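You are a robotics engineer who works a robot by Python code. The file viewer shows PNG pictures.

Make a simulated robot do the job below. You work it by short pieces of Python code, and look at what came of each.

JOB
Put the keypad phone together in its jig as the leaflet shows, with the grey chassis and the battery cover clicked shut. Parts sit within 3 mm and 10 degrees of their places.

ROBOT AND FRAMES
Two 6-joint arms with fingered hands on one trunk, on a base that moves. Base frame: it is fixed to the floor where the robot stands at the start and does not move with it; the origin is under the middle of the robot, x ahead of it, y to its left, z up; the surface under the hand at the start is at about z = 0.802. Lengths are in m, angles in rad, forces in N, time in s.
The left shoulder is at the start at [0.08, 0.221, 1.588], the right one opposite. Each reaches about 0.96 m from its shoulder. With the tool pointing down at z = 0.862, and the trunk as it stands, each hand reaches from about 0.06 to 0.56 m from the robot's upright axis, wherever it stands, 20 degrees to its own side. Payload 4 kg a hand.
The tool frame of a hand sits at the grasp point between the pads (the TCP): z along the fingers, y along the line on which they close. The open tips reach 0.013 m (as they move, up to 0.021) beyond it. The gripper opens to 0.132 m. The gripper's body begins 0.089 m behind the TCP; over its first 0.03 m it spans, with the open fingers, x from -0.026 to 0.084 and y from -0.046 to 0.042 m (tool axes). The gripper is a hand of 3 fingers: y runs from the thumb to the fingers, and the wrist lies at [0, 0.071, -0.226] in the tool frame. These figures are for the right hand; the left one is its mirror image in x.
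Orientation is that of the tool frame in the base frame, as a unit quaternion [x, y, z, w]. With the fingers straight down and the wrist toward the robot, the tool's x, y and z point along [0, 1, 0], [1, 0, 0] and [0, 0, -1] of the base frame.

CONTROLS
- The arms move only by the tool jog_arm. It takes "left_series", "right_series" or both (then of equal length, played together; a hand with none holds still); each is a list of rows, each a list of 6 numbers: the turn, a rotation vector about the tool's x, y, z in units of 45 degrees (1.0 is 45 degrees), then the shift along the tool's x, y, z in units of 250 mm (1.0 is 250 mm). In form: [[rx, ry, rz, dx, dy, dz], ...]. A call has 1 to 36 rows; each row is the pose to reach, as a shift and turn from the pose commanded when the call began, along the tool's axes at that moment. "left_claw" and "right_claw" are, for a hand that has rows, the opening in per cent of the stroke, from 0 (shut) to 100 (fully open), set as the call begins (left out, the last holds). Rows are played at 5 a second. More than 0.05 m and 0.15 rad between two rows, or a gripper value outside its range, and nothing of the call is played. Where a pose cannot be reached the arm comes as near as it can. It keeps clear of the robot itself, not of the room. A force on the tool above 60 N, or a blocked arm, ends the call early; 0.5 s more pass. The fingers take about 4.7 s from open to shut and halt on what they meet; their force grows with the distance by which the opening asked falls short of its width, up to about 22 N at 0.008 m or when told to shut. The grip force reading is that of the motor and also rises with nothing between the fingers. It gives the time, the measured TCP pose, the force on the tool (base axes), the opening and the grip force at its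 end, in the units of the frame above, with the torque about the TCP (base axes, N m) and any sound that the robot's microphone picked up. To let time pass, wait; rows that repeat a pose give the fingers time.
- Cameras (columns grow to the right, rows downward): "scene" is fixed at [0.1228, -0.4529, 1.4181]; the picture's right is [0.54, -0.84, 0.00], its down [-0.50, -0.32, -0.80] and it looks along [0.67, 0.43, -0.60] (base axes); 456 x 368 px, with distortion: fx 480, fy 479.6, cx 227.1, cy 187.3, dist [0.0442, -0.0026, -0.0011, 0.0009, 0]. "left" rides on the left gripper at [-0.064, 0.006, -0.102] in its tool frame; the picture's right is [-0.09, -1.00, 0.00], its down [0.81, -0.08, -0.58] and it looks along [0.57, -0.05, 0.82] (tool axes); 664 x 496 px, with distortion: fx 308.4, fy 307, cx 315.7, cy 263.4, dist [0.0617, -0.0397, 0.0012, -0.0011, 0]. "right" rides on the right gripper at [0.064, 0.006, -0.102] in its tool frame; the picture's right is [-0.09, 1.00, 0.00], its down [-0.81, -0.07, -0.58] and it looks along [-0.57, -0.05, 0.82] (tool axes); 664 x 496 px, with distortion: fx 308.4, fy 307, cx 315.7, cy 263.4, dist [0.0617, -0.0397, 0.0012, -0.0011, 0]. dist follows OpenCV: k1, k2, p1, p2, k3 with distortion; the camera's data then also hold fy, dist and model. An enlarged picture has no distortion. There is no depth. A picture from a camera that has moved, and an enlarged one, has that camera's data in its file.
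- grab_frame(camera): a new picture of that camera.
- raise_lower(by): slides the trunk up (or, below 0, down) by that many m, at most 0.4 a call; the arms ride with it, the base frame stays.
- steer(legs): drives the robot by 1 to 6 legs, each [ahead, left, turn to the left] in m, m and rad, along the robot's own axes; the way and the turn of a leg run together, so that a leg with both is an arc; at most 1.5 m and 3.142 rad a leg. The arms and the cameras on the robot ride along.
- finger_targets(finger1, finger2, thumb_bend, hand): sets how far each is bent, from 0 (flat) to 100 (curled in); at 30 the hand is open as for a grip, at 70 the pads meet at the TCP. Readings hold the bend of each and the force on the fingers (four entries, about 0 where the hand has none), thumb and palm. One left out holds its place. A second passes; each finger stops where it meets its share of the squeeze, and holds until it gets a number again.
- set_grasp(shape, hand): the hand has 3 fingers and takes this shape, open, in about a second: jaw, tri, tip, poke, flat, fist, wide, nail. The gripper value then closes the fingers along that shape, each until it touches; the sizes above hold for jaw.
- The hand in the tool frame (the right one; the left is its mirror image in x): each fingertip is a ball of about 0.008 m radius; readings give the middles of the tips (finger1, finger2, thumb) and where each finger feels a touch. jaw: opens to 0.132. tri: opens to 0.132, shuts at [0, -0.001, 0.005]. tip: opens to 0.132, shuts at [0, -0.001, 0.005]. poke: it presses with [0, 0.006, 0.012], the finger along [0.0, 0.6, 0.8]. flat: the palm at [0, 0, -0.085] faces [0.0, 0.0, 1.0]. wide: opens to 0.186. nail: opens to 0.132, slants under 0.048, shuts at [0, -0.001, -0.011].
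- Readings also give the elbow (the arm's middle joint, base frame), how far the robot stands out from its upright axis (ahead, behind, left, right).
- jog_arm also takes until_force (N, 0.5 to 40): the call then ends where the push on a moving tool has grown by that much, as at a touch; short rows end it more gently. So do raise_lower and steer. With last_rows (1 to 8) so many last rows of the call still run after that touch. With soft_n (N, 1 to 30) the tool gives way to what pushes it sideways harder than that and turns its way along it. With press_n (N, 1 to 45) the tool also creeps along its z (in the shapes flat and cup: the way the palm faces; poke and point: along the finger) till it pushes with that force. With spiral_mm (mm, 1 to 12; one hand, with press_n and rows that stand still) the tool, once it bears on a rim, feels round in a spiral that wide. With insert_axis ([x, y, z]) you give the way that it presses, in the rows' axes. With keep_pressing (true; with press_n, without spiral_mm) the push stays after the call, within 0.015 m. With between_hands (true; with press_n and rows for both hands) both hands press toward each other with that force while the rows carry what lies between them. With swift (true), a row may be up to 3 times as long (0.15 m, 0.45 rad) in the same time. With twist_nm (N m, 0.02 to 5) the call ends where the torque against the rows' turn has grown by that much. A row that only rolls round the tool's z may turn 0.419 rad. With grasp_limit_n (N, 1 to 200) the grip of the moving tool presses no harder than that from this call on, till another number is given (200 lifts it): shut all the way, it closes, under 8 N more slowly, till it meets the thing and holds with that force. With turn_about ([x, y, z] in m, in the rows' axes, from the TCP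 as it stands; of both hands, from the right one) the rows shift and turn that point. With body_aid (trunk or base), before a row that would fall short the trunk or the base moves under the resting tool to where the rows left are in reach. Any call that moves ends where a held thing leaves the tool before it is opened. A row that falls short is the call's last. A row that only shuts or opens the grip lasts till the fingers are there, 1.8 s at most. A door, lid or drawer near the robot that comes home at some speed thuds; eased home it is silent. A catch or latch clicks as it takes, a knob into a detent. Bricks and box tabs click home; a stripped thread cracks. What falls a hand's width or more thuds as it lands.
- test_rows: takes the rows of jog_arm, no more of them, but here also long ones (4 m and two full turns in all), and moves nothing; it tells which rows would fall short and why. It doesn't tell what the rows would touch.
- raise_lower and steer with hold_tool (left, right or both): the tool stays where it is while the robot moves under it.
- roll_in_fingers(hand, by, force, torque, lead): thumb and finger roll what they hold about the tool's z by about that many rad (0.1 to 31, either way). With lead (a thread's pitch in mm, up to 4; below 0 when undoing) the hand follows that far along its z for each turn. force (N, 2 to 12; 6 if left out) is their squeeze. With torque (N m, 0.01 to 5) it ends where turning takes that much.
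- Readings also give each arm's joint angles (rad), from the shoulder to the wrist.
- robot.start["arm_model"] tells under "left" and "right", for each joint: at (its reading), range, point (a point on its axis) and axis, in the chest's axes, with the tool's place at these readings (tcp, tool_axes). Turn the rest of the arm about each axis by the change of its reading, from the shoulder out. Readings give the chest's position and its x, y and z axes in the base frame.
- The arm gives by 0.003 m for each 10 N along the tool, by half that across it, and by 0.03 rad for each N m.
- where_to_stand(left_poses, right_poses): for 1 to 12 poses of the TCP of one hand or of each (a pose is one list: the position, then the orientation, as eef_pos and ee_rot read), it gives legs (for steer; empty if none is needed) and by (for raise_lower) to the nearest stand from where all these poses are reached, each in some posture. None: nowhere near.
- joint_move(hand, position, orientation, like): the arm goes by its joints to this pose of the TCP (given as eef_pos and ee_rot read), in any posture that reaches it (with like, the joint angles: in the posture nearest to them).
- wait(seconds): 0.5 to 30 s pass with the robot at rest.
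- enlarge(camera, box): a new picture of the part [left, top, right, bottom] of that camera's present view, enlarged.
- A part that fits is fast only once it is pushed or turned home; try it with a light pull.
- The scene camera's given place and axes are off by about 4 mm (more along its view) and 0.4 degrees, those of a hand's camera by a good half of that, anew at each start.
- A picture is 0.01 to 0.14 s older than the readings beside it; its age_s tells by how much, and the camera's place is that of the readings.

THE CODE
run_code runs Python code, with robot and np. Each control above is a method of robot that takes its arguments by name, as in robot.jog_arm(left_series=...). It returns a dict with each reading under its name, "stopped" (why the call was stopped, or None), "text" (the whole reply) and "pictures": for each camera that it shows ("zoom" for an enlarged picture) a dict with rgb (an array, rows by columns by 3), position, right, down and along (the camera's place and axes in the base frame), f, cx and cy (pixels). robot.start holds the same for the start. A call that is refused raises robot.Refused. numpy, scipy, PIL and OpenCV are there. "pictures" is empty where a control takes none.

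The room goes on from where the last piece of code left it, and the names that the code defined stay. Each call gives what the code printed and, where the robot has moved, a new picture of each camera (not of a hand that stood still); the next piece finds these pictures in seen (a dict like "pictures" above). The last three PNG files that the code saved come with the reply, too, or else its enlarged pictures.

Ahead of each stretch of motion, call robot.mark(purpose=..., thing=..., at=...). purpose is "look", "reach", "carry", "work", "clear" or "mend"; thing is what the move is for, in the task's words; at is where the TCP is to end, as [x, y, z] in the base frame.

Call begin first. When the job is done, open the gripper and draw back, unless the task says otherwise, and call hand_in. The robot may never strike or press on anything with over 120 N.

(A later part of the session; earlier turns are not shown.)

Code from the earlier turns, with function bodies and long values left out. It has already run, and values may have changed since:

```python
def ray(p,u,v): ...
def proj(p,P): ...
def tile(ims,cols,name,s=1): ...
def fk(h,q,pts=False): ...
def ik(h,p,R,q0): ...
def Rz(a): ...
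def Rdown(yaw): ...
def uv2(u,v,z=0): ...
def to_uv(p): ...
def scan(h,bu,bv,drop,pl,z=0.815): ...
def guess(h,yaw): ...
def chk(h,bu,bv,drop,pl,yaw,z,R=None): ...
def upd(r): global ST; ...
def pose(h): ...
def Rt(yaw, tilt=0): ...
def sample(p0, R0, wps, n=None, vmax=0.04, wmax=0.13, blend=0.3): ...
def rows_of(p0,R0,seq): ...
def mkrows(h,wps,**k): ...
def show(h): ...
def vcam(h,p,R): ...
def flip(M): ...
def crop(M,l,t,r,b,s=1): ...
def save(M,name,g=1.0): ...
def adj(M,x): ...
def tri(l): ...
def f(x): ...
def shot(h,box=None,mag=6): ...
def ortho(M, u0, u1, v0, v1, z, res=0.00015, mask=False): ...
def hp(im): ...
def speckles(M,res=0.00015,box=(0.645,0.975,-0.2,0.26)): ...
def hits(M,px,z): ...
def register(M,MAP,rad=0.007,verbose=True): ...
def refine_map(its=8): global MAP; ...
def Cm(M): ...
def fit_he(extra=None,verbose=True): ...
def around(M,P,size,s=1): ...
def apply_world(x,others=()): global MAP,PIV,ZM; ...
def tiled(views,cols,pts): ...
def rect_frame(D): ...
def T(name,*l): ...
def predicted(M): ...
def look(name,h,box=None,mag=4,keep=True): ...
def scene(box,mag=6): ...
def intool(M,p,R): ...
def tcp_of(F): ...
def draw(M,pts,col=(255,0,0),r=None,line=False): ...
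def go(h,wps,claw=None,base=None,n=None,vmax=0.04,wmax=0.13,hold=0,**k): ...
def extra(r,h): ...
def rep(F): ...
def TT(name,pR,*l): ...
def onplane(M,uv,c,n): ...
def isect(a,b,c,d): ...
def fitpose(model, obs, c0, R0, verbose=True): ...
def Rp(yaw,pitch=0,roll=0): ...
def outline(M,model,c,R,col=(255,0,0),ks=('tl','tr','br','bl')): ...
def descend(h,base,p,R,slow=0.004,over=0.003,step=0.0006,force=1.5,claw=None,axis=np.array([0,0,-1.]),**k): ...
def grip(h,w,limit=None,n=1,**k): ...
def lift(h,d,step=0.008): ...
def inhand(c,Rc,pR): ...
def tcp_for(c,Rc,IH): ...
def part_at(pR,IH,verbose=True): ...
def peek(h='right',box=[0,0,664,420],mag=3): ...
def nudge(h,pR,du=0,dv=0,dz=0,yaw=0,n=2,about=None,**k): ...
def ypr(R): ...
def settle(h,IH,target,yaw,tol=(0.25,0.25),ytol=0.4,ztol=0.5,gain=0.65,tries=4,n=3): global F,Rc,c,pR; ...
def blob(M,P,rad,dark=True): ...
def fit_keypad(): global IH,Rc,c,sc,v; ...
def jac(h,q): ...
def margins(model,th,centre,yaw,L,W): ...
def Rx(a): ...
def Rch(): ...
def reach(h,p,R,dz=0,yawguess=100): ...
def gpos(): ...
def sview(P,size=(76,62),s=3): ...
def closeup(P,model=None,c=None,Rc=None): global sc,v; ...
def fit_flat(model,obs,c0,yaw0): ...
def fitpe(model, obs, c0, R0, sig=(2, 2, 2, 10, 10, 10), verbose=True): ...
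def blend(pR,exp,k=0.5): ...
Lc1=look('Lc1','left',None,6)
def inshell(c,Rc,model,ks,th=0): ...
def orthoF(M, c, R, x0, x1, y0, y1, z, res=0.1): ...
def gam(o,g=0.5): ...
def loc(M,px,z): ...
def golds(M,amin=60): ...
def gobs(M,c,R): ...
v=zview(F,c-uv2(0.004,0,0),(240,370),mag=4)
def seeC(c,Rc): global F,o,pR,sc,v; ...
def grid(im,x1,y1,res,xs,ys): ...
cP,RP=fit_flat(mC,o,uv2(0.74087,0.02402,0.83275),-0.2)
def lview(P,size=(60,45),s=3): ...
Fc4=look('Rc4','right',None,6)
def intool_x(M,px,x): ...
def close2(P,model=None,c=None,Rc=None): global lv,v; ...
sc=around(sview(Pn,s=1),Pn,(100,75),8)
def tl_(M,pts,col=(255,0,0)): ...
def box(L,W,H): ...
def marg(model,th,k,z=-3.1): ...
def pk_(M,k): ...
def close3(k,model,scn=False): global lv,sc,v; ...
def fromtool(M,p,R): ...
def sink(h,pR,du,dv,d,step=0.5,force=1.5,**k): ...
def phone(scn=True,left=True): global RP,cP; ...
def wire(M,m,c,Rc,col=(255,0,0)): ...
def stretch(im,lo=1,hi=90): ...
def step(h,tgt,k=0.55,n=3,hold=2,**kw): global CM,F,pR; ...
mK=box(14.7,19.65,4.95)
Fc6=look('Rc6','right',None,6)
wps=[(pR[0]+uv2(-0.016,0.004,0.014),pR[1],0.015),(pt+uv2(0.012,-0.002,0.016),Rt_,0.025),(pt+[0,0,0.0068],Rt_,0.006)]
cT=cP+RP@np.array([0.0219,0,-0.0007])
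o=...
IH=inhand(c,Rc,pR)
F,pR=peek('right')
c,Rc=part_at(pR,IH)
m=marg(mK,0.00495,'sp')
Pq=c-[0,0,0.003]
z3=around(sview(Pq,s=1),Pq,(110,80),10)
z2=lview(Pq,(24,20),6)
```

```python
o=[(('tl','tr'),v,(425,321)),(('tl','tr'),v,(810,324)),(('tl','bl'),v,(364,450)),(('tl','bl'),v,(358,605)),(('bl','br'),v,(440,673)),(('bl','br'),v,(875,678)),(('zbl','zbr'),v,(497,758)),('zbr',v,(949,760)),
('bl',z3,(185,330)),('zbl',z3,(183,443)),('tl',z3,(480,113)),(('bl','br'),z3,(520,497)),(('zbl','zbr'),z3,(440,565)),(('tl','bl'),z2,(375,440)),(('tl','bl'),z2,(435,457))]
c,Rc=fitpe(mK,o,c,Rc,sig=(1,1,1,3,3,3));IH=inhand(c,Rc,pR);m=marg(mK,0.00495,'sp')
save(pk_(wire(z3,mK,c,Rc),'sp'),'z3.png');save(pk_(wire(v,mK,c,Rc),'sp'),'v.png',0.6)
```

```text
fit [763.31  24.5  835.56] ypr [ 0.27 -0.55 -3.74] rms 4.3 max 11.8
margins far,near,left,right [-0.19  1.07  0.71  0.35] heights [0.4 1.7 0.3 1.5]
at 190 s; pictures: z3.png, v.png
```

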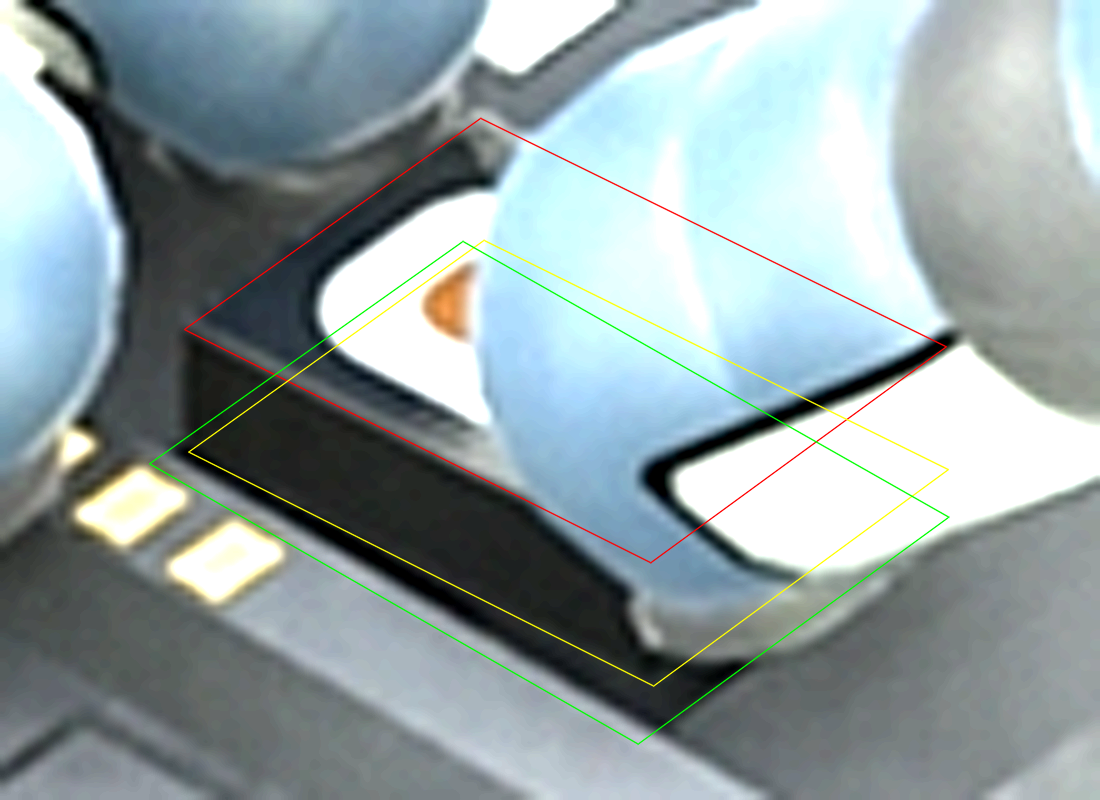

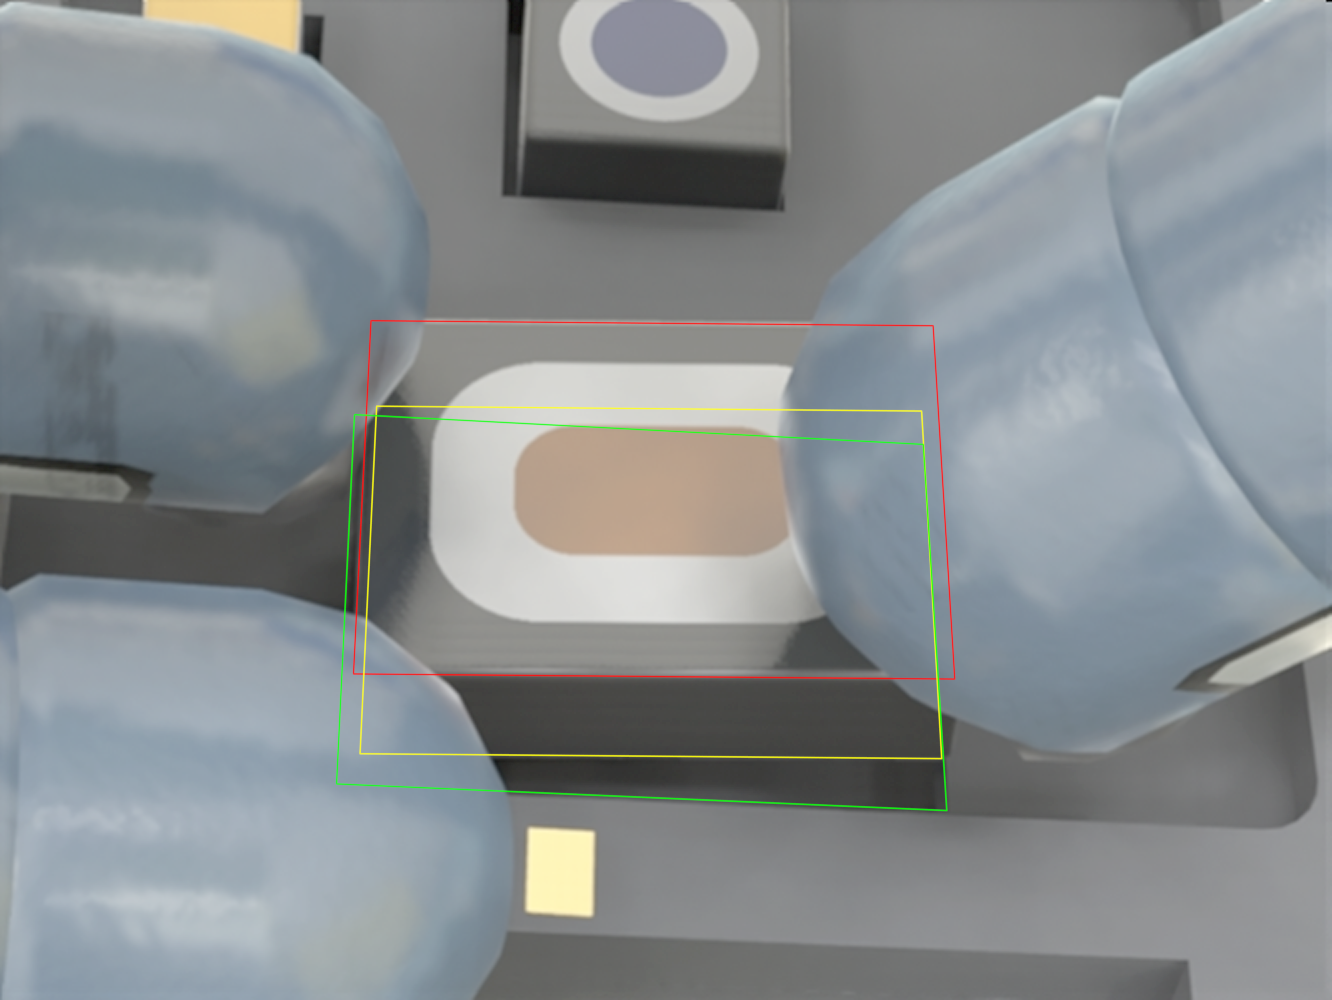

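```python
r=sink('right',pR,-0.5,0.2,2.4,step=0.6)
F,pR=peek('right');c,Rc=part_at(pR,IH);m=marg(mK,0.00495,'sp');close3('sp',mK,True)
```

```text
right t 192.1 uvz [0.7574 0.0259 0.8311] yaw 95.85 zaxis [ 0.0061 -0.0718 -0.9974] F [0.5, 0.4, 0.3] T [0.01, 0.01, 0.03] w 0.0083 gf 0.1 [0.0, 15.4, 0.1, 0.1, 15.8, 0.0] stopped None
  tips [[0.0118, 0.0127, -0.011], [-0.0125, 0.013, -0.0101], [0.0007, -0.0139, -0.0105]] bend [72.0, 72.0, 55.0] q [-0.684, 0.305, 0.0, 1.047, -0.63, -1.806, -0.97]
  ! right_touch: [-, [-0.0074, 0.0075, -0.0034], [-0.0047, -0.0114, -0.0018]]
reg 175 120 rms px 0.18 [-0.7 -1.   0.6 -1.1  1.   0.9]
seen tcp [757.    24.91 831.77] yaw 95.84 zaxis [ 0.0052 -0.0736 -0.9973] minus reading [-0.38 -1.02  0.67]
part [762.69  24.51 833.42] ypr [ 0.27 -0.54 -3.75]
margins far,near,left,right [0.44 0.44 0.7  0.36] heights [-1.7 -0.5 -1.9 -0.6]
at 192 s; pictures: scene, v.png, l.png, s.png
```

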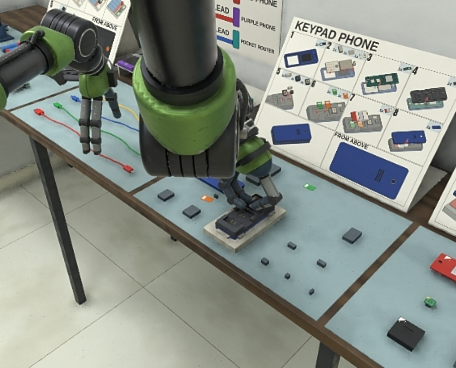

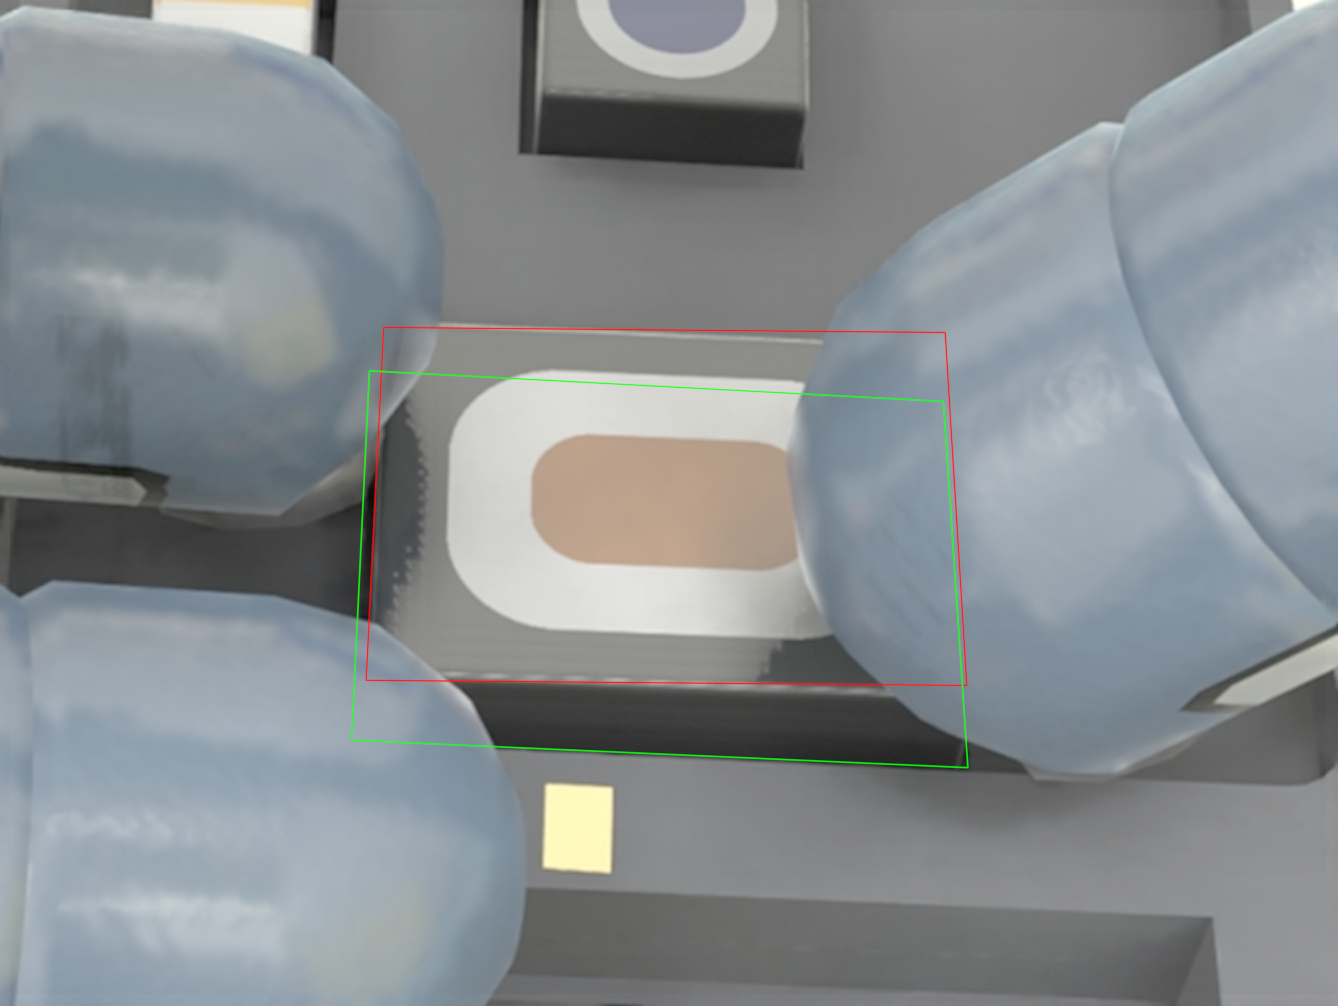

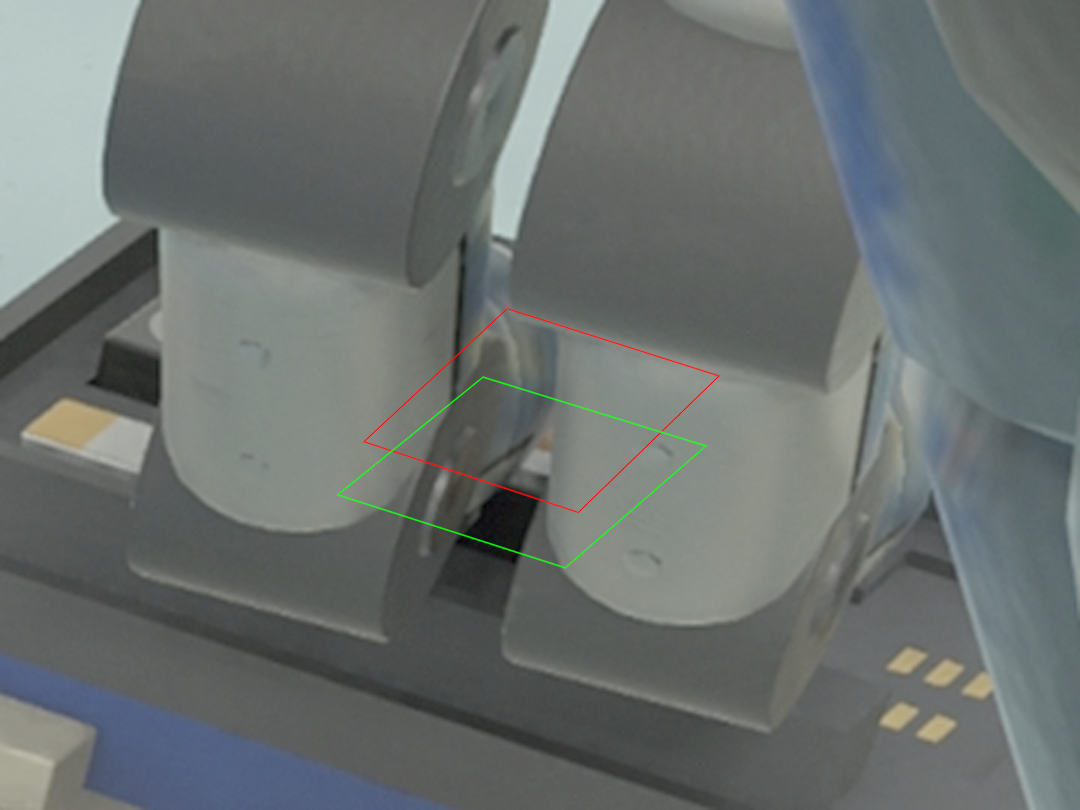

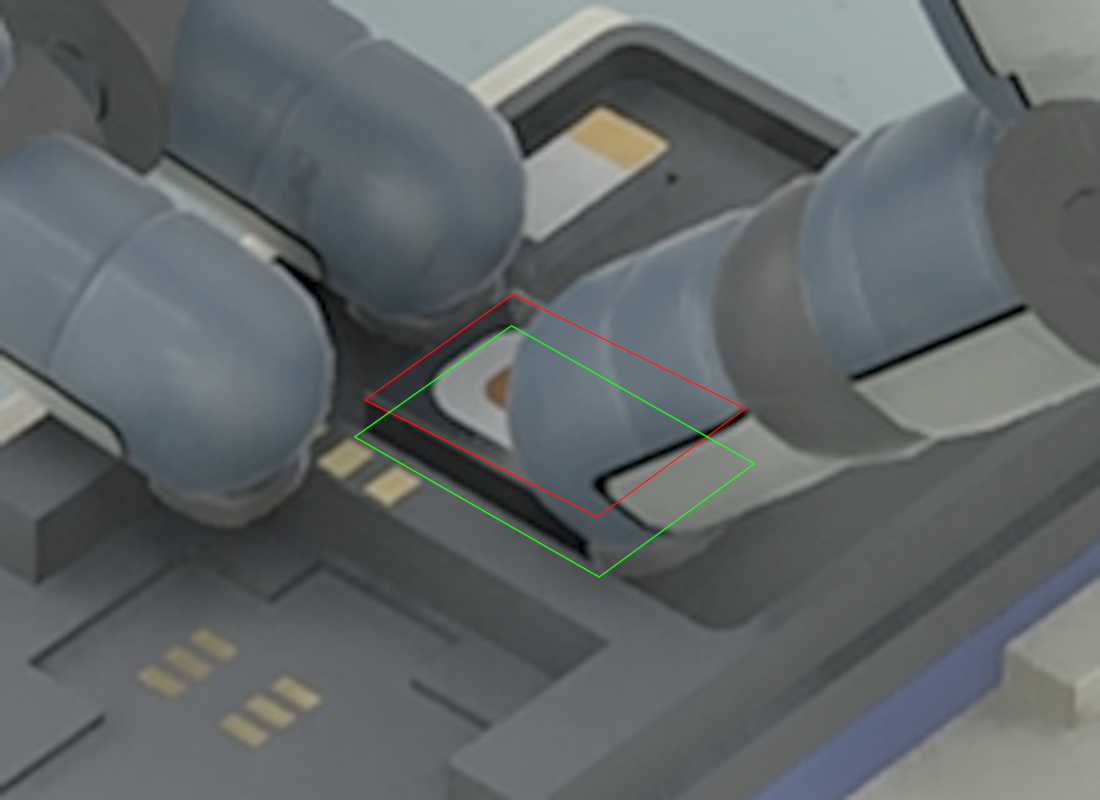

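```python
robot.mark(purpose='clear',thing='speaker',at=[float(x) for x in pR[0]+[0,0,0.015]])
r=grip('right',0.015,n=3)
F,pR=peek('right');c,Rc=cT,RP;close3('sp',mK,True)
Pg=uv2(0.925,0.004,0.803)
vg=[around(Fc4,Pg,(800,800),1),around(Fc6,Pg,(400,300),2),around(sview(Pg,s=1),Pg,(100,75),8),around(Lc1,Pg,(133,100),6)]
tile([gam(x['rgb'],0.8) for x in vg],2,'g.png')
```

```text
right t 193.5 uvz [0.7573 0.0259 0.831 ] yaw 95.84 zaxis [ 0.0081 -0.0715 -0.9974] F [0.4, 0.5, -0.7] T [-0.03, -0.04, -0.02] w 0.0137 gf 0.1 [0.0, 6.9, 0.0, 0.0, 7.1, 0.0] stopped None
  tips [[0.0114, 0.0153, -0.0114], [-0.0128, 0.0136, -0.0112], [-0.0006, -0.0146, -0.0134]] bend [71.0, 72.0, 53.0] q [-0.684, 0.305, 0.0, 1.047, -0.63, -1.805, -0.97]
  ! left_mean force: [0.01, 0.12, 0.06]
  ! right_mean force: [-0.07, -0.12, 0.11]
  ! right_touch: [-, [-0.0073, 0.0079, -0.0041], [-0.0046, -0.0124, -0.0034]]
reg 172 118 rms px 0.18 [-0.8 -1.   0.6 -1.1  0.9  0.9]
seen tcp [757.    24.92 831.79] yaw 95.85 zaxis [ 0.0055 -0.0734 -0.9973] minus reading [-0.28 -0.99  0.79]
at 194 s; pictures: scene, right, l.png, s.png, g.png
```

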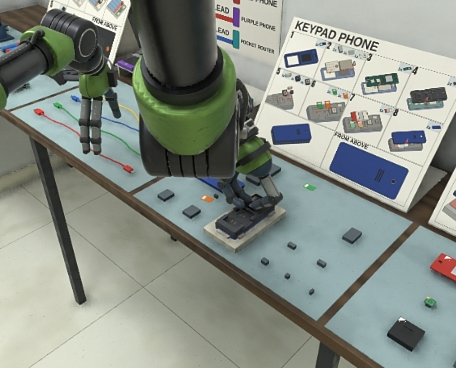

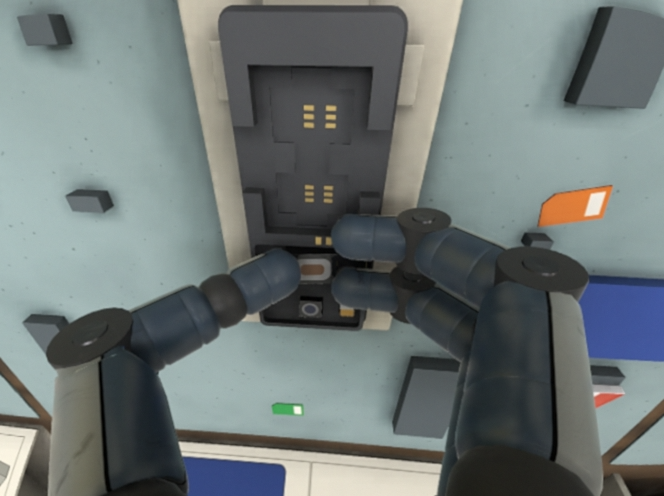

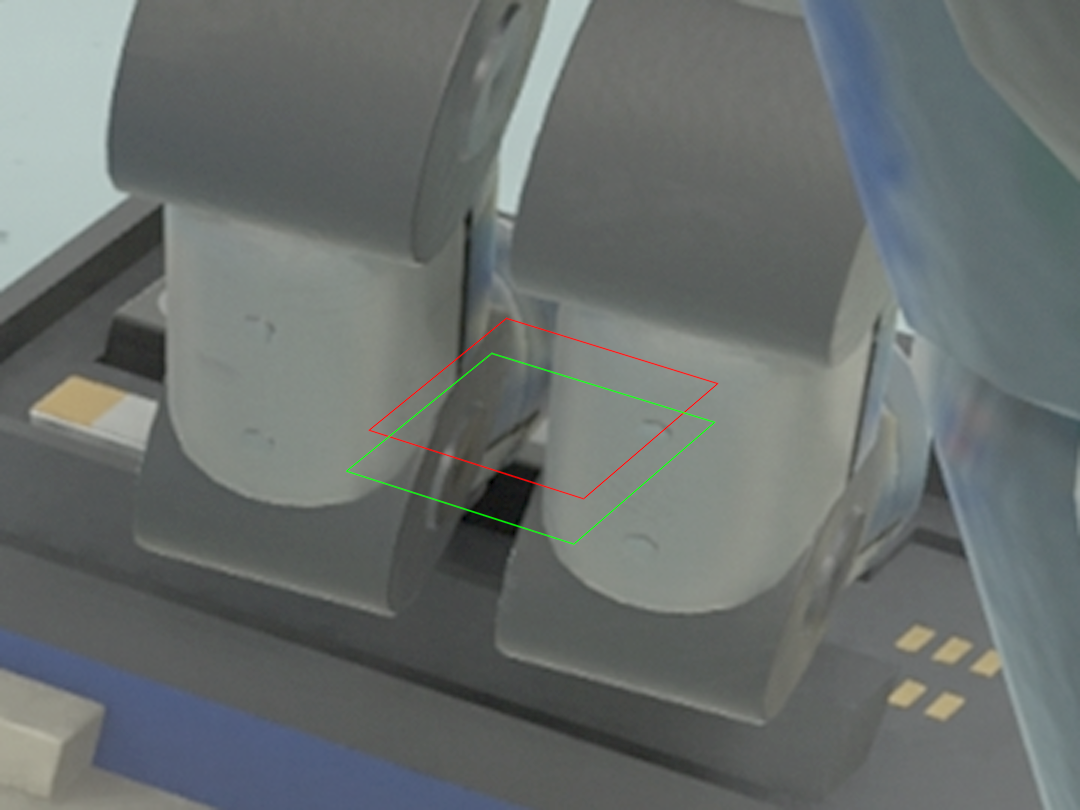

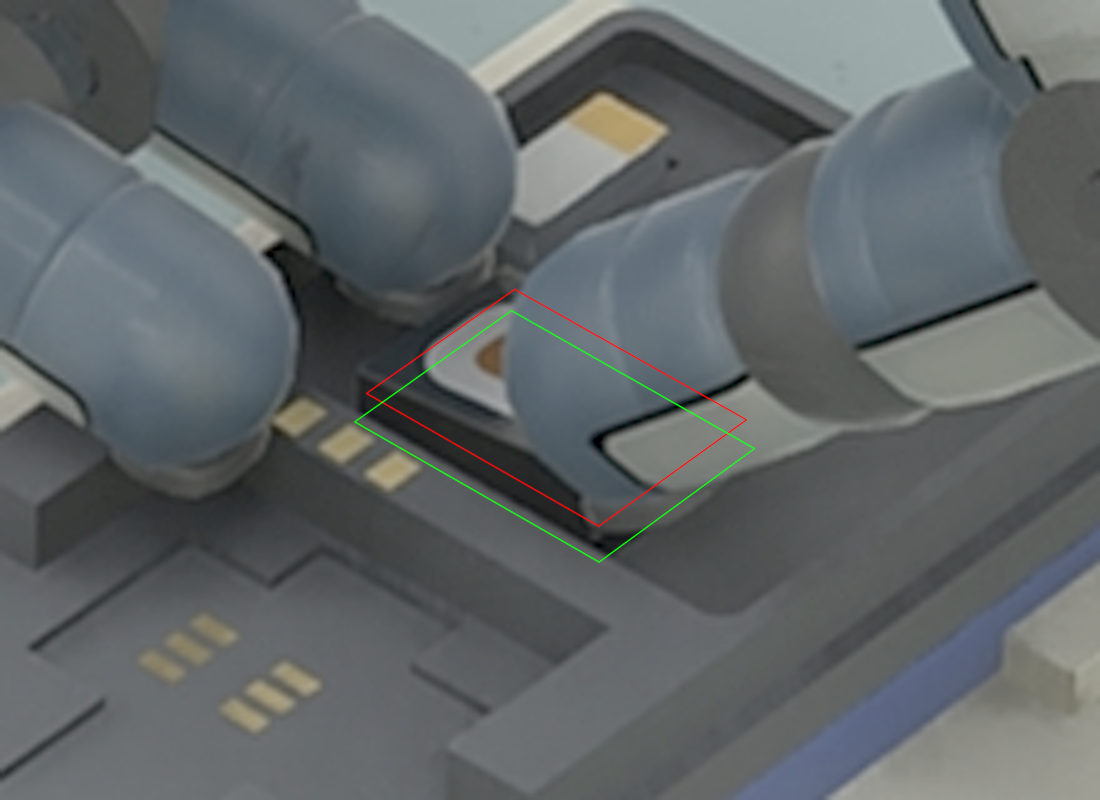

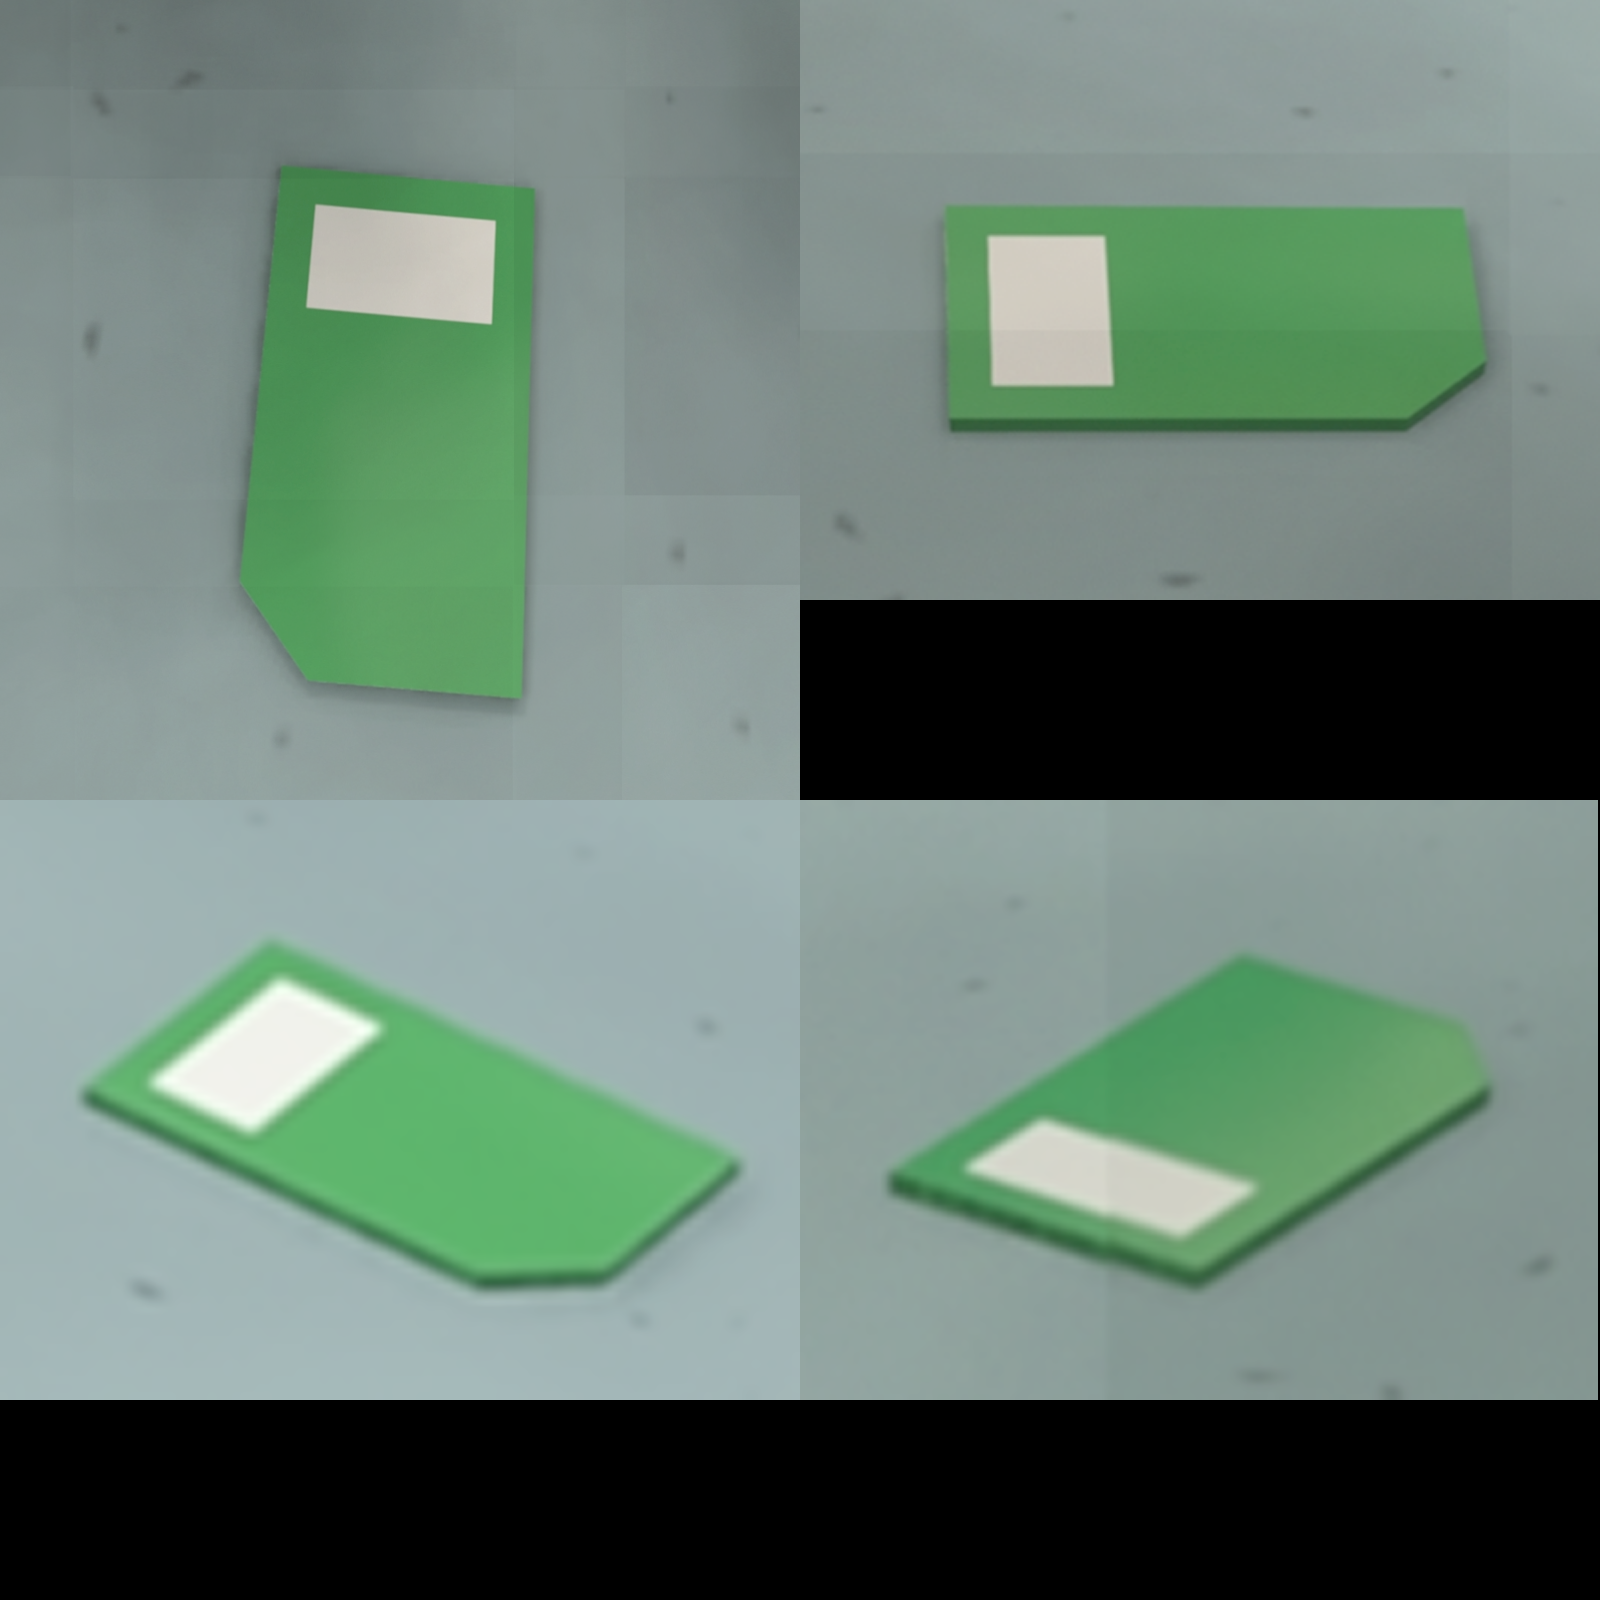

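```python
r=grip('right',0.021,n=3)
F,pR=peek('right');c,Rc=cT,RP;close3('sp',mK,True)
pgn=dict(tl=[(535,188),(945,205),(271,937),(888,1174)],tr=[(521,698),(1464,208),(743,1161),(1243,952)],bl=[(280,166),(949,418),(81,1089),(1200,1271)],c1=[(239,580),(1406,418),(481,1275),(1491,1082)],c2=[(308,681),(1487,361),(606,1269),(1466,1022)],
wtl=[(496,221),(987,236),(282,976),(962,1168)],wtr=[(492,324),(1105,236),(385,1027),(1043,1117)],wbl=[(316,204),(992,386),(148,1084),(1181,1240)],wbr=[(306,307),(1114,386),(251,1136),(1260,1187)])
Dg={k:T(k,*tiled(vg,2,x)) for k,x in pgn.items()};Dg['br']=Dg['tr']+Dg['bl']-Dg['tl'];cG,RG,mG=rect_frame(Dg);print({k:(x*1000).round(2).tolist() for k,x in mG.items()})
```

```text
right t 194.9 uvz [0.7574 0.0259 0.8308] yaw 95.85 zaxis [ 0.0061 -0.0718 -0.9974] F [-0.5, -0.3, 1.3] T [0.01, 0.02, 0.01] w 0.0212 gf 0.1 [0.6, 0.1, 0.0, 0.0, 0.1, 0.1] stopped None
  tips [[0.0128, 0.0181, -0.0111], [-0.0123, 0.0175, -0.0109], [0.0002, -0.0186, -0.0121]] bend [70.0, 70.0, 48.0] q [-0.684, 0.305, 0.0, 1.045, -0.628, -1.805, -0.97]
  ! left_mean force: [0.08, -0.01, -0.05]
  ! right_mean force: [-0.26, -0.25, 0.32]
  ! right_touch: [[0.0105, 0.0193, -0.0032], -, -]
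reg 180 120 rms px 0.17 [-0.7 -1.   0.6 -1.1  1.   0.9]
seen tcp [757.    24.87 831.53] yaw 95.85 zaxis [ 0.0051 -0.0732 -0.9973] minus reading [-0.38 -1.06  0.73]
tl [931.81  16.13 802.71] res [0.6, 1.0, 2.1, 2.7] 
tr [932.53  -8.93 802.79] res [1.2, 0.3, 1.4, 1.3] 
bl [916.64  15.59 802.78] res [1.0, 1.6, 0.7, 1.4] 
c1 [917.42  -5.36 802.82] res [0.5, 1.3, 1.8, 0.6] 
c2 [921.52  -9.3  802.84] res [1.4, 1.2, 2.2, 1.5] 
wtl [929.65  14.03 802.75] res [1.0, 0.9, 2.2, 1.2] 
wtr [929.77   8.45 802.79] res [0.2, 0.1, 0.2, 0.1] 
wbl [919.01  13.69 802.71] res [0.3, 0.6, 0.8, 2.0] 
wbr [919.14   8.11 802.74] res [0.7, 1.0, 2.0, 0.9] 
centre [924.5845   3.3328 802.7865] L,W 15.18 25.07 ypr [ 1.83  0.27 -0.18]
{'tl': [7.63, 12.56, -0.0], 'tr': [7.55, -12.51, 0.0], 'bl': [-7.55, 12.51, 0.0], 'c1': [-7.44, -8.46, -0.03], 'c2': [-3.47, -12.53, -0.01], 'wtl': [5.4, 10.53, 0.03], 'wtr': [5.35, 4.95, 0.04], 'wbl': [-5.24, 10.53, -0.07], 'wbr': [-5.29, 4.95, -0.05], 'br': [-7.63, -12.56, 0.0]}
at 195 s; pictures: scene, right, v.png, l.png, s.png
```

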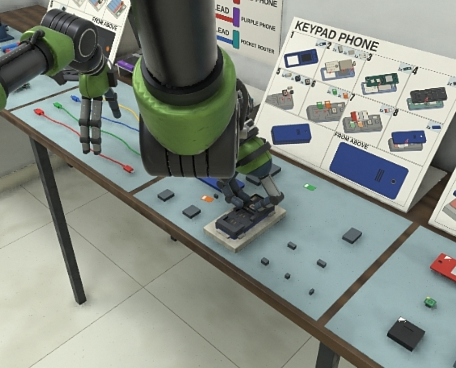

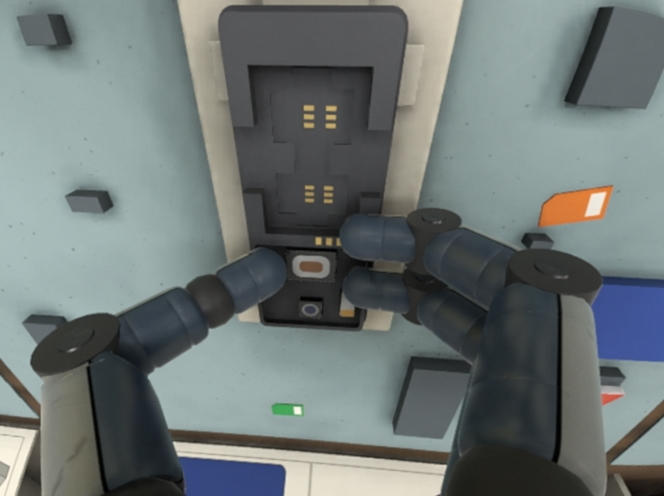

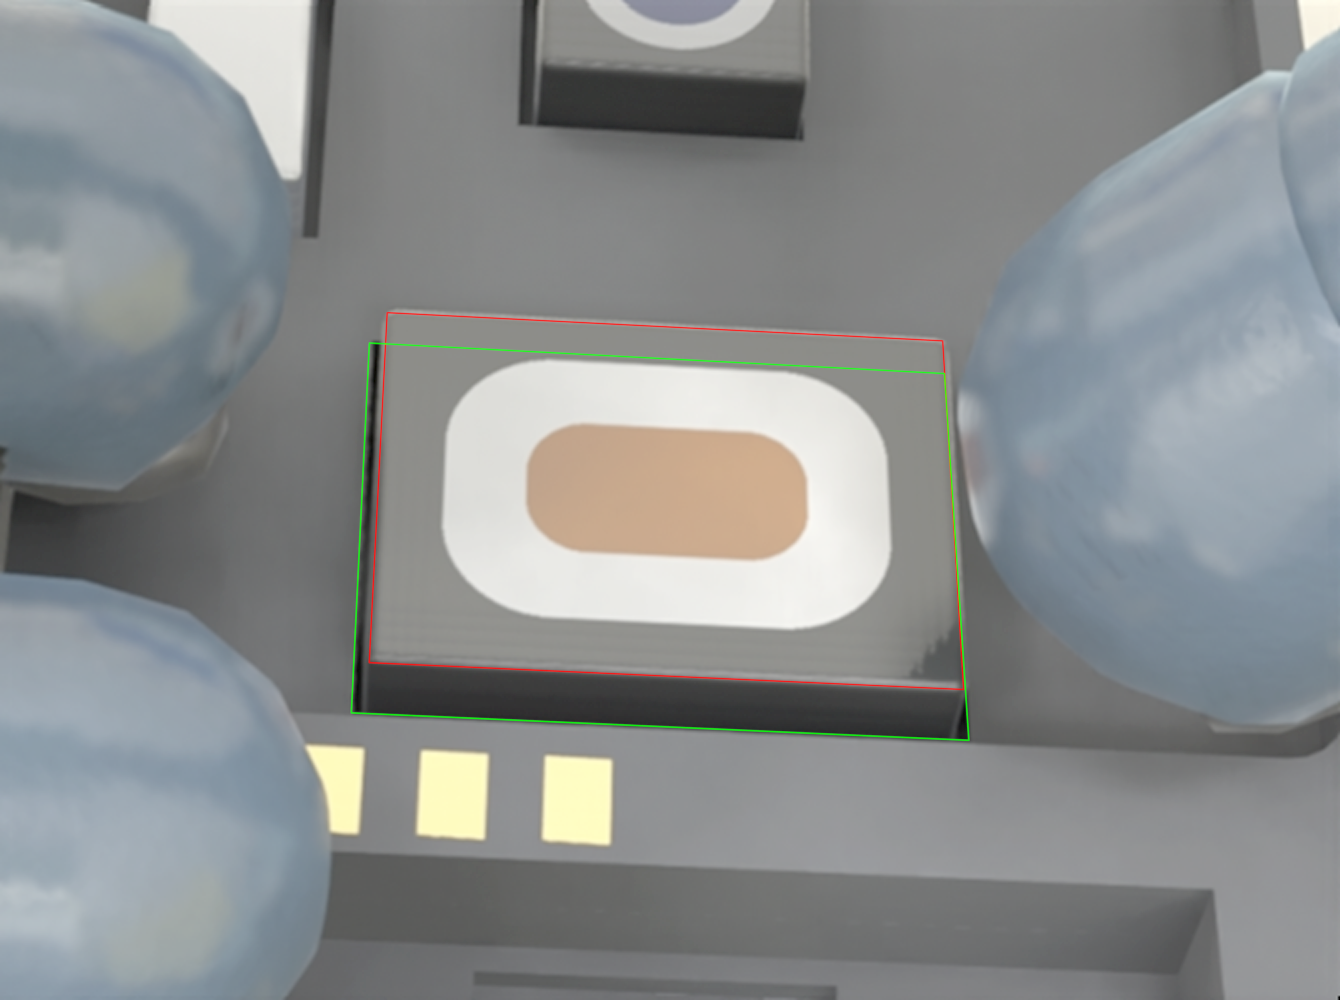

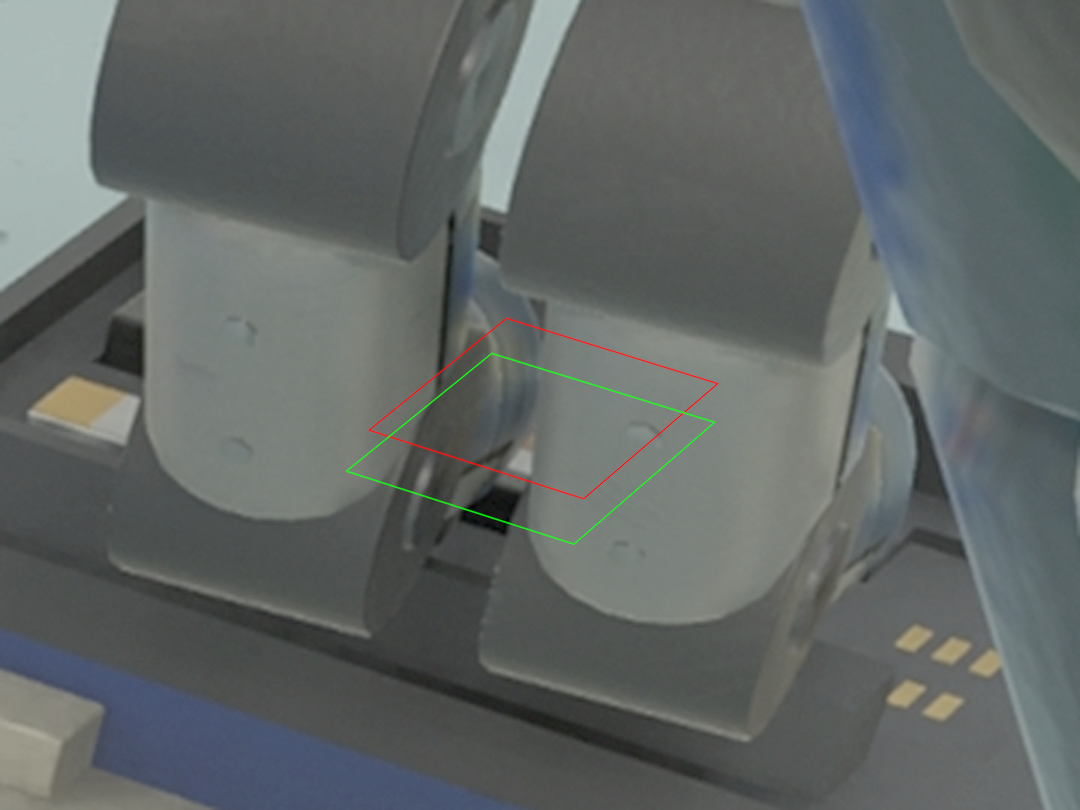

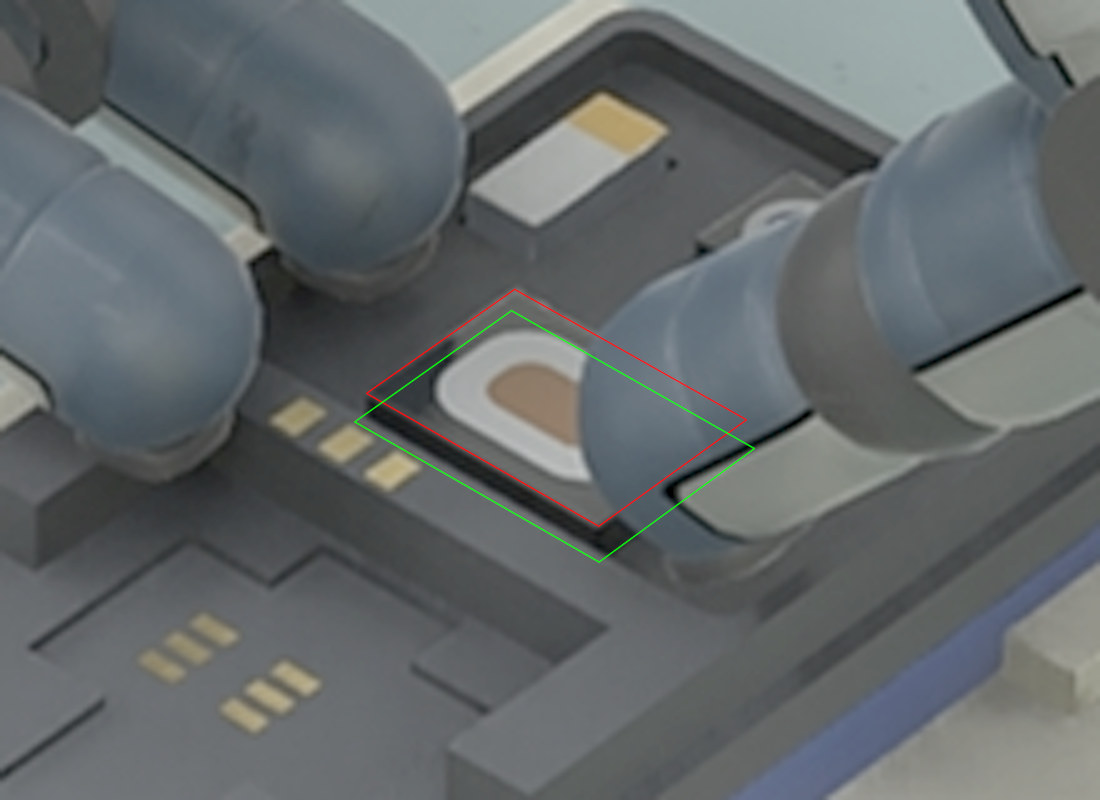

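```python
mG0=mG;mG=box(15.05,25.0,0.78);mG.update({k:np.r_[mG0[k][:2],0] for k in('c1','c2','wtl','wtr','wbl','wbr')});RG=Rp(1.83)
gpG=np.array([0.001,-0.0012,-0.0015])
Rg=Rt(181.83)@Rx(5.0);pg=cG-Rg@gpG;print(to_uv(pg)*1000,reach('right',pg,Rg,0,182))
ph=pg+[0,0,0.007]
wps=[(pR[0]+[0,0,0.013],pR[1],0.007),(ph+uv2(-0.02,0.002,0.033),Rt(172)@Rx(4)),(ph,Rg,0.012)]
seq=sample(*pR,wps);print([(to_uv(p)*1000).round(0).tolist() for p,R in seq])
t=robot.test_rows(right_series=rows_of(*pR,seq+[(pg,Rg)]))['text'];print(t)
if t.startswith('every'):
    robot.mark(purpose='reach',thing='green SIM card',at=[float(x) for x in pg])
    r=go('right',wps[:1],base=pR,n=3)
    r=go('right',wps[1:],base=wps[0][:2],claw=0.014,hold=2)
    F,pR=peek('right');print(inhand(cG,RG,pR)[0]*1000)
    close2(cG,mG,cG,RG)
```

```text
[923.4884   4.2983 801.1876] (array([-0.39,  0.42,  0.76, -0.57, -0.51, -2.35]), np.float64(0.0))
[[757.0, 25.0, 834.0], [757.0, 25.0, 838.0], [761.0, 24.0, 843.0], [772.0, 23.0, 844.0], [785.0, 21.0, 844.0], [799.0, 20.0, 844.0], [813.0, 18.0, 843.0], [826.0, 16.0, 843.0], [840.0, 14.0, 843.0], [854.0, 13.0, 842.0], [867.0, 11.0, 842.0], [881.0, 9.0, 842.0], [894.0, 7.0, 841.0], [905.0, 6.0, 836.0], [912.0, 5.0, 828.0], [918.0, 5.0, 818.0], [922.0, 4.0, 811.0], [923.0, 4.0, 808.0]]
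every row is in reach
right fingertips at the last pose, as now bent (base frame): [[0.889, -0.168, 0.809], [0.893, -0.144, 0.81], [0.927, -0.161, 0.814]]
right t 195.9 uvz [0.7571 0.0251 0.8439] yaw 95.84 zaxis [ 0.0081 -0.0715 -0.9974] F [-0.1, 0.3, -0.7] T [0.02, 0.0, -0.01] w 0.0206 gf 0.1 [0.0, 0.0, 0.0, 0.0, 0.1, 0.1] stopped None
  tips [[0.0124, 0.0192, -0.0104], [-0.0123, 0.0175, -0.0109], [0.0002, -0.0186, -0.0121]] bend [69.0, 70.0, 48.0] q [-0.684, 0.29, 0.0, 1.108, -0.635, -1.841, -0.998]
right t 199.8 uvz [0.9228 0.0048 0.8077] yaw -178.17 zaxis [ 0.0846  0.0061 -0.9964] F [-0.4, 0.1, -0.4] T [-0.02, 0.02, 0.01] w 0.0146 gf 0.1 [0.0, 0.0, 0.0, 0.1, 0.0, 0.0] stopped None
  tips [[0.0121, 0.0156, -0.0115], [-0.0115, 0.0162, -0.0112], [-0.0013, -0.0163, -0.0127]] bend [71.0, 71.0, 52.0] q [-0.396, 0.389, 0.0, 0.845, -0.527, -0.548, -2.396]
  ! left_mean force: [-0.22, 0.3, 0.1]
  ! right_mean force: [0.11, 0.51, 0.25]
reg 87 64 rms px 0.25 [-0.8  0.3 -0.4  0.3 -0.8  0.9]
seen tcp [921.39   6.74 808.16] yaw -178.10 zaxis [ 0.0841  0.0074 -0.9964] minus reading [-1.44  1.94  0.46]
[ 3.5326 -2.6154  5.5926]
at 200 s; pictures: scene, right, v.png, l.png
```

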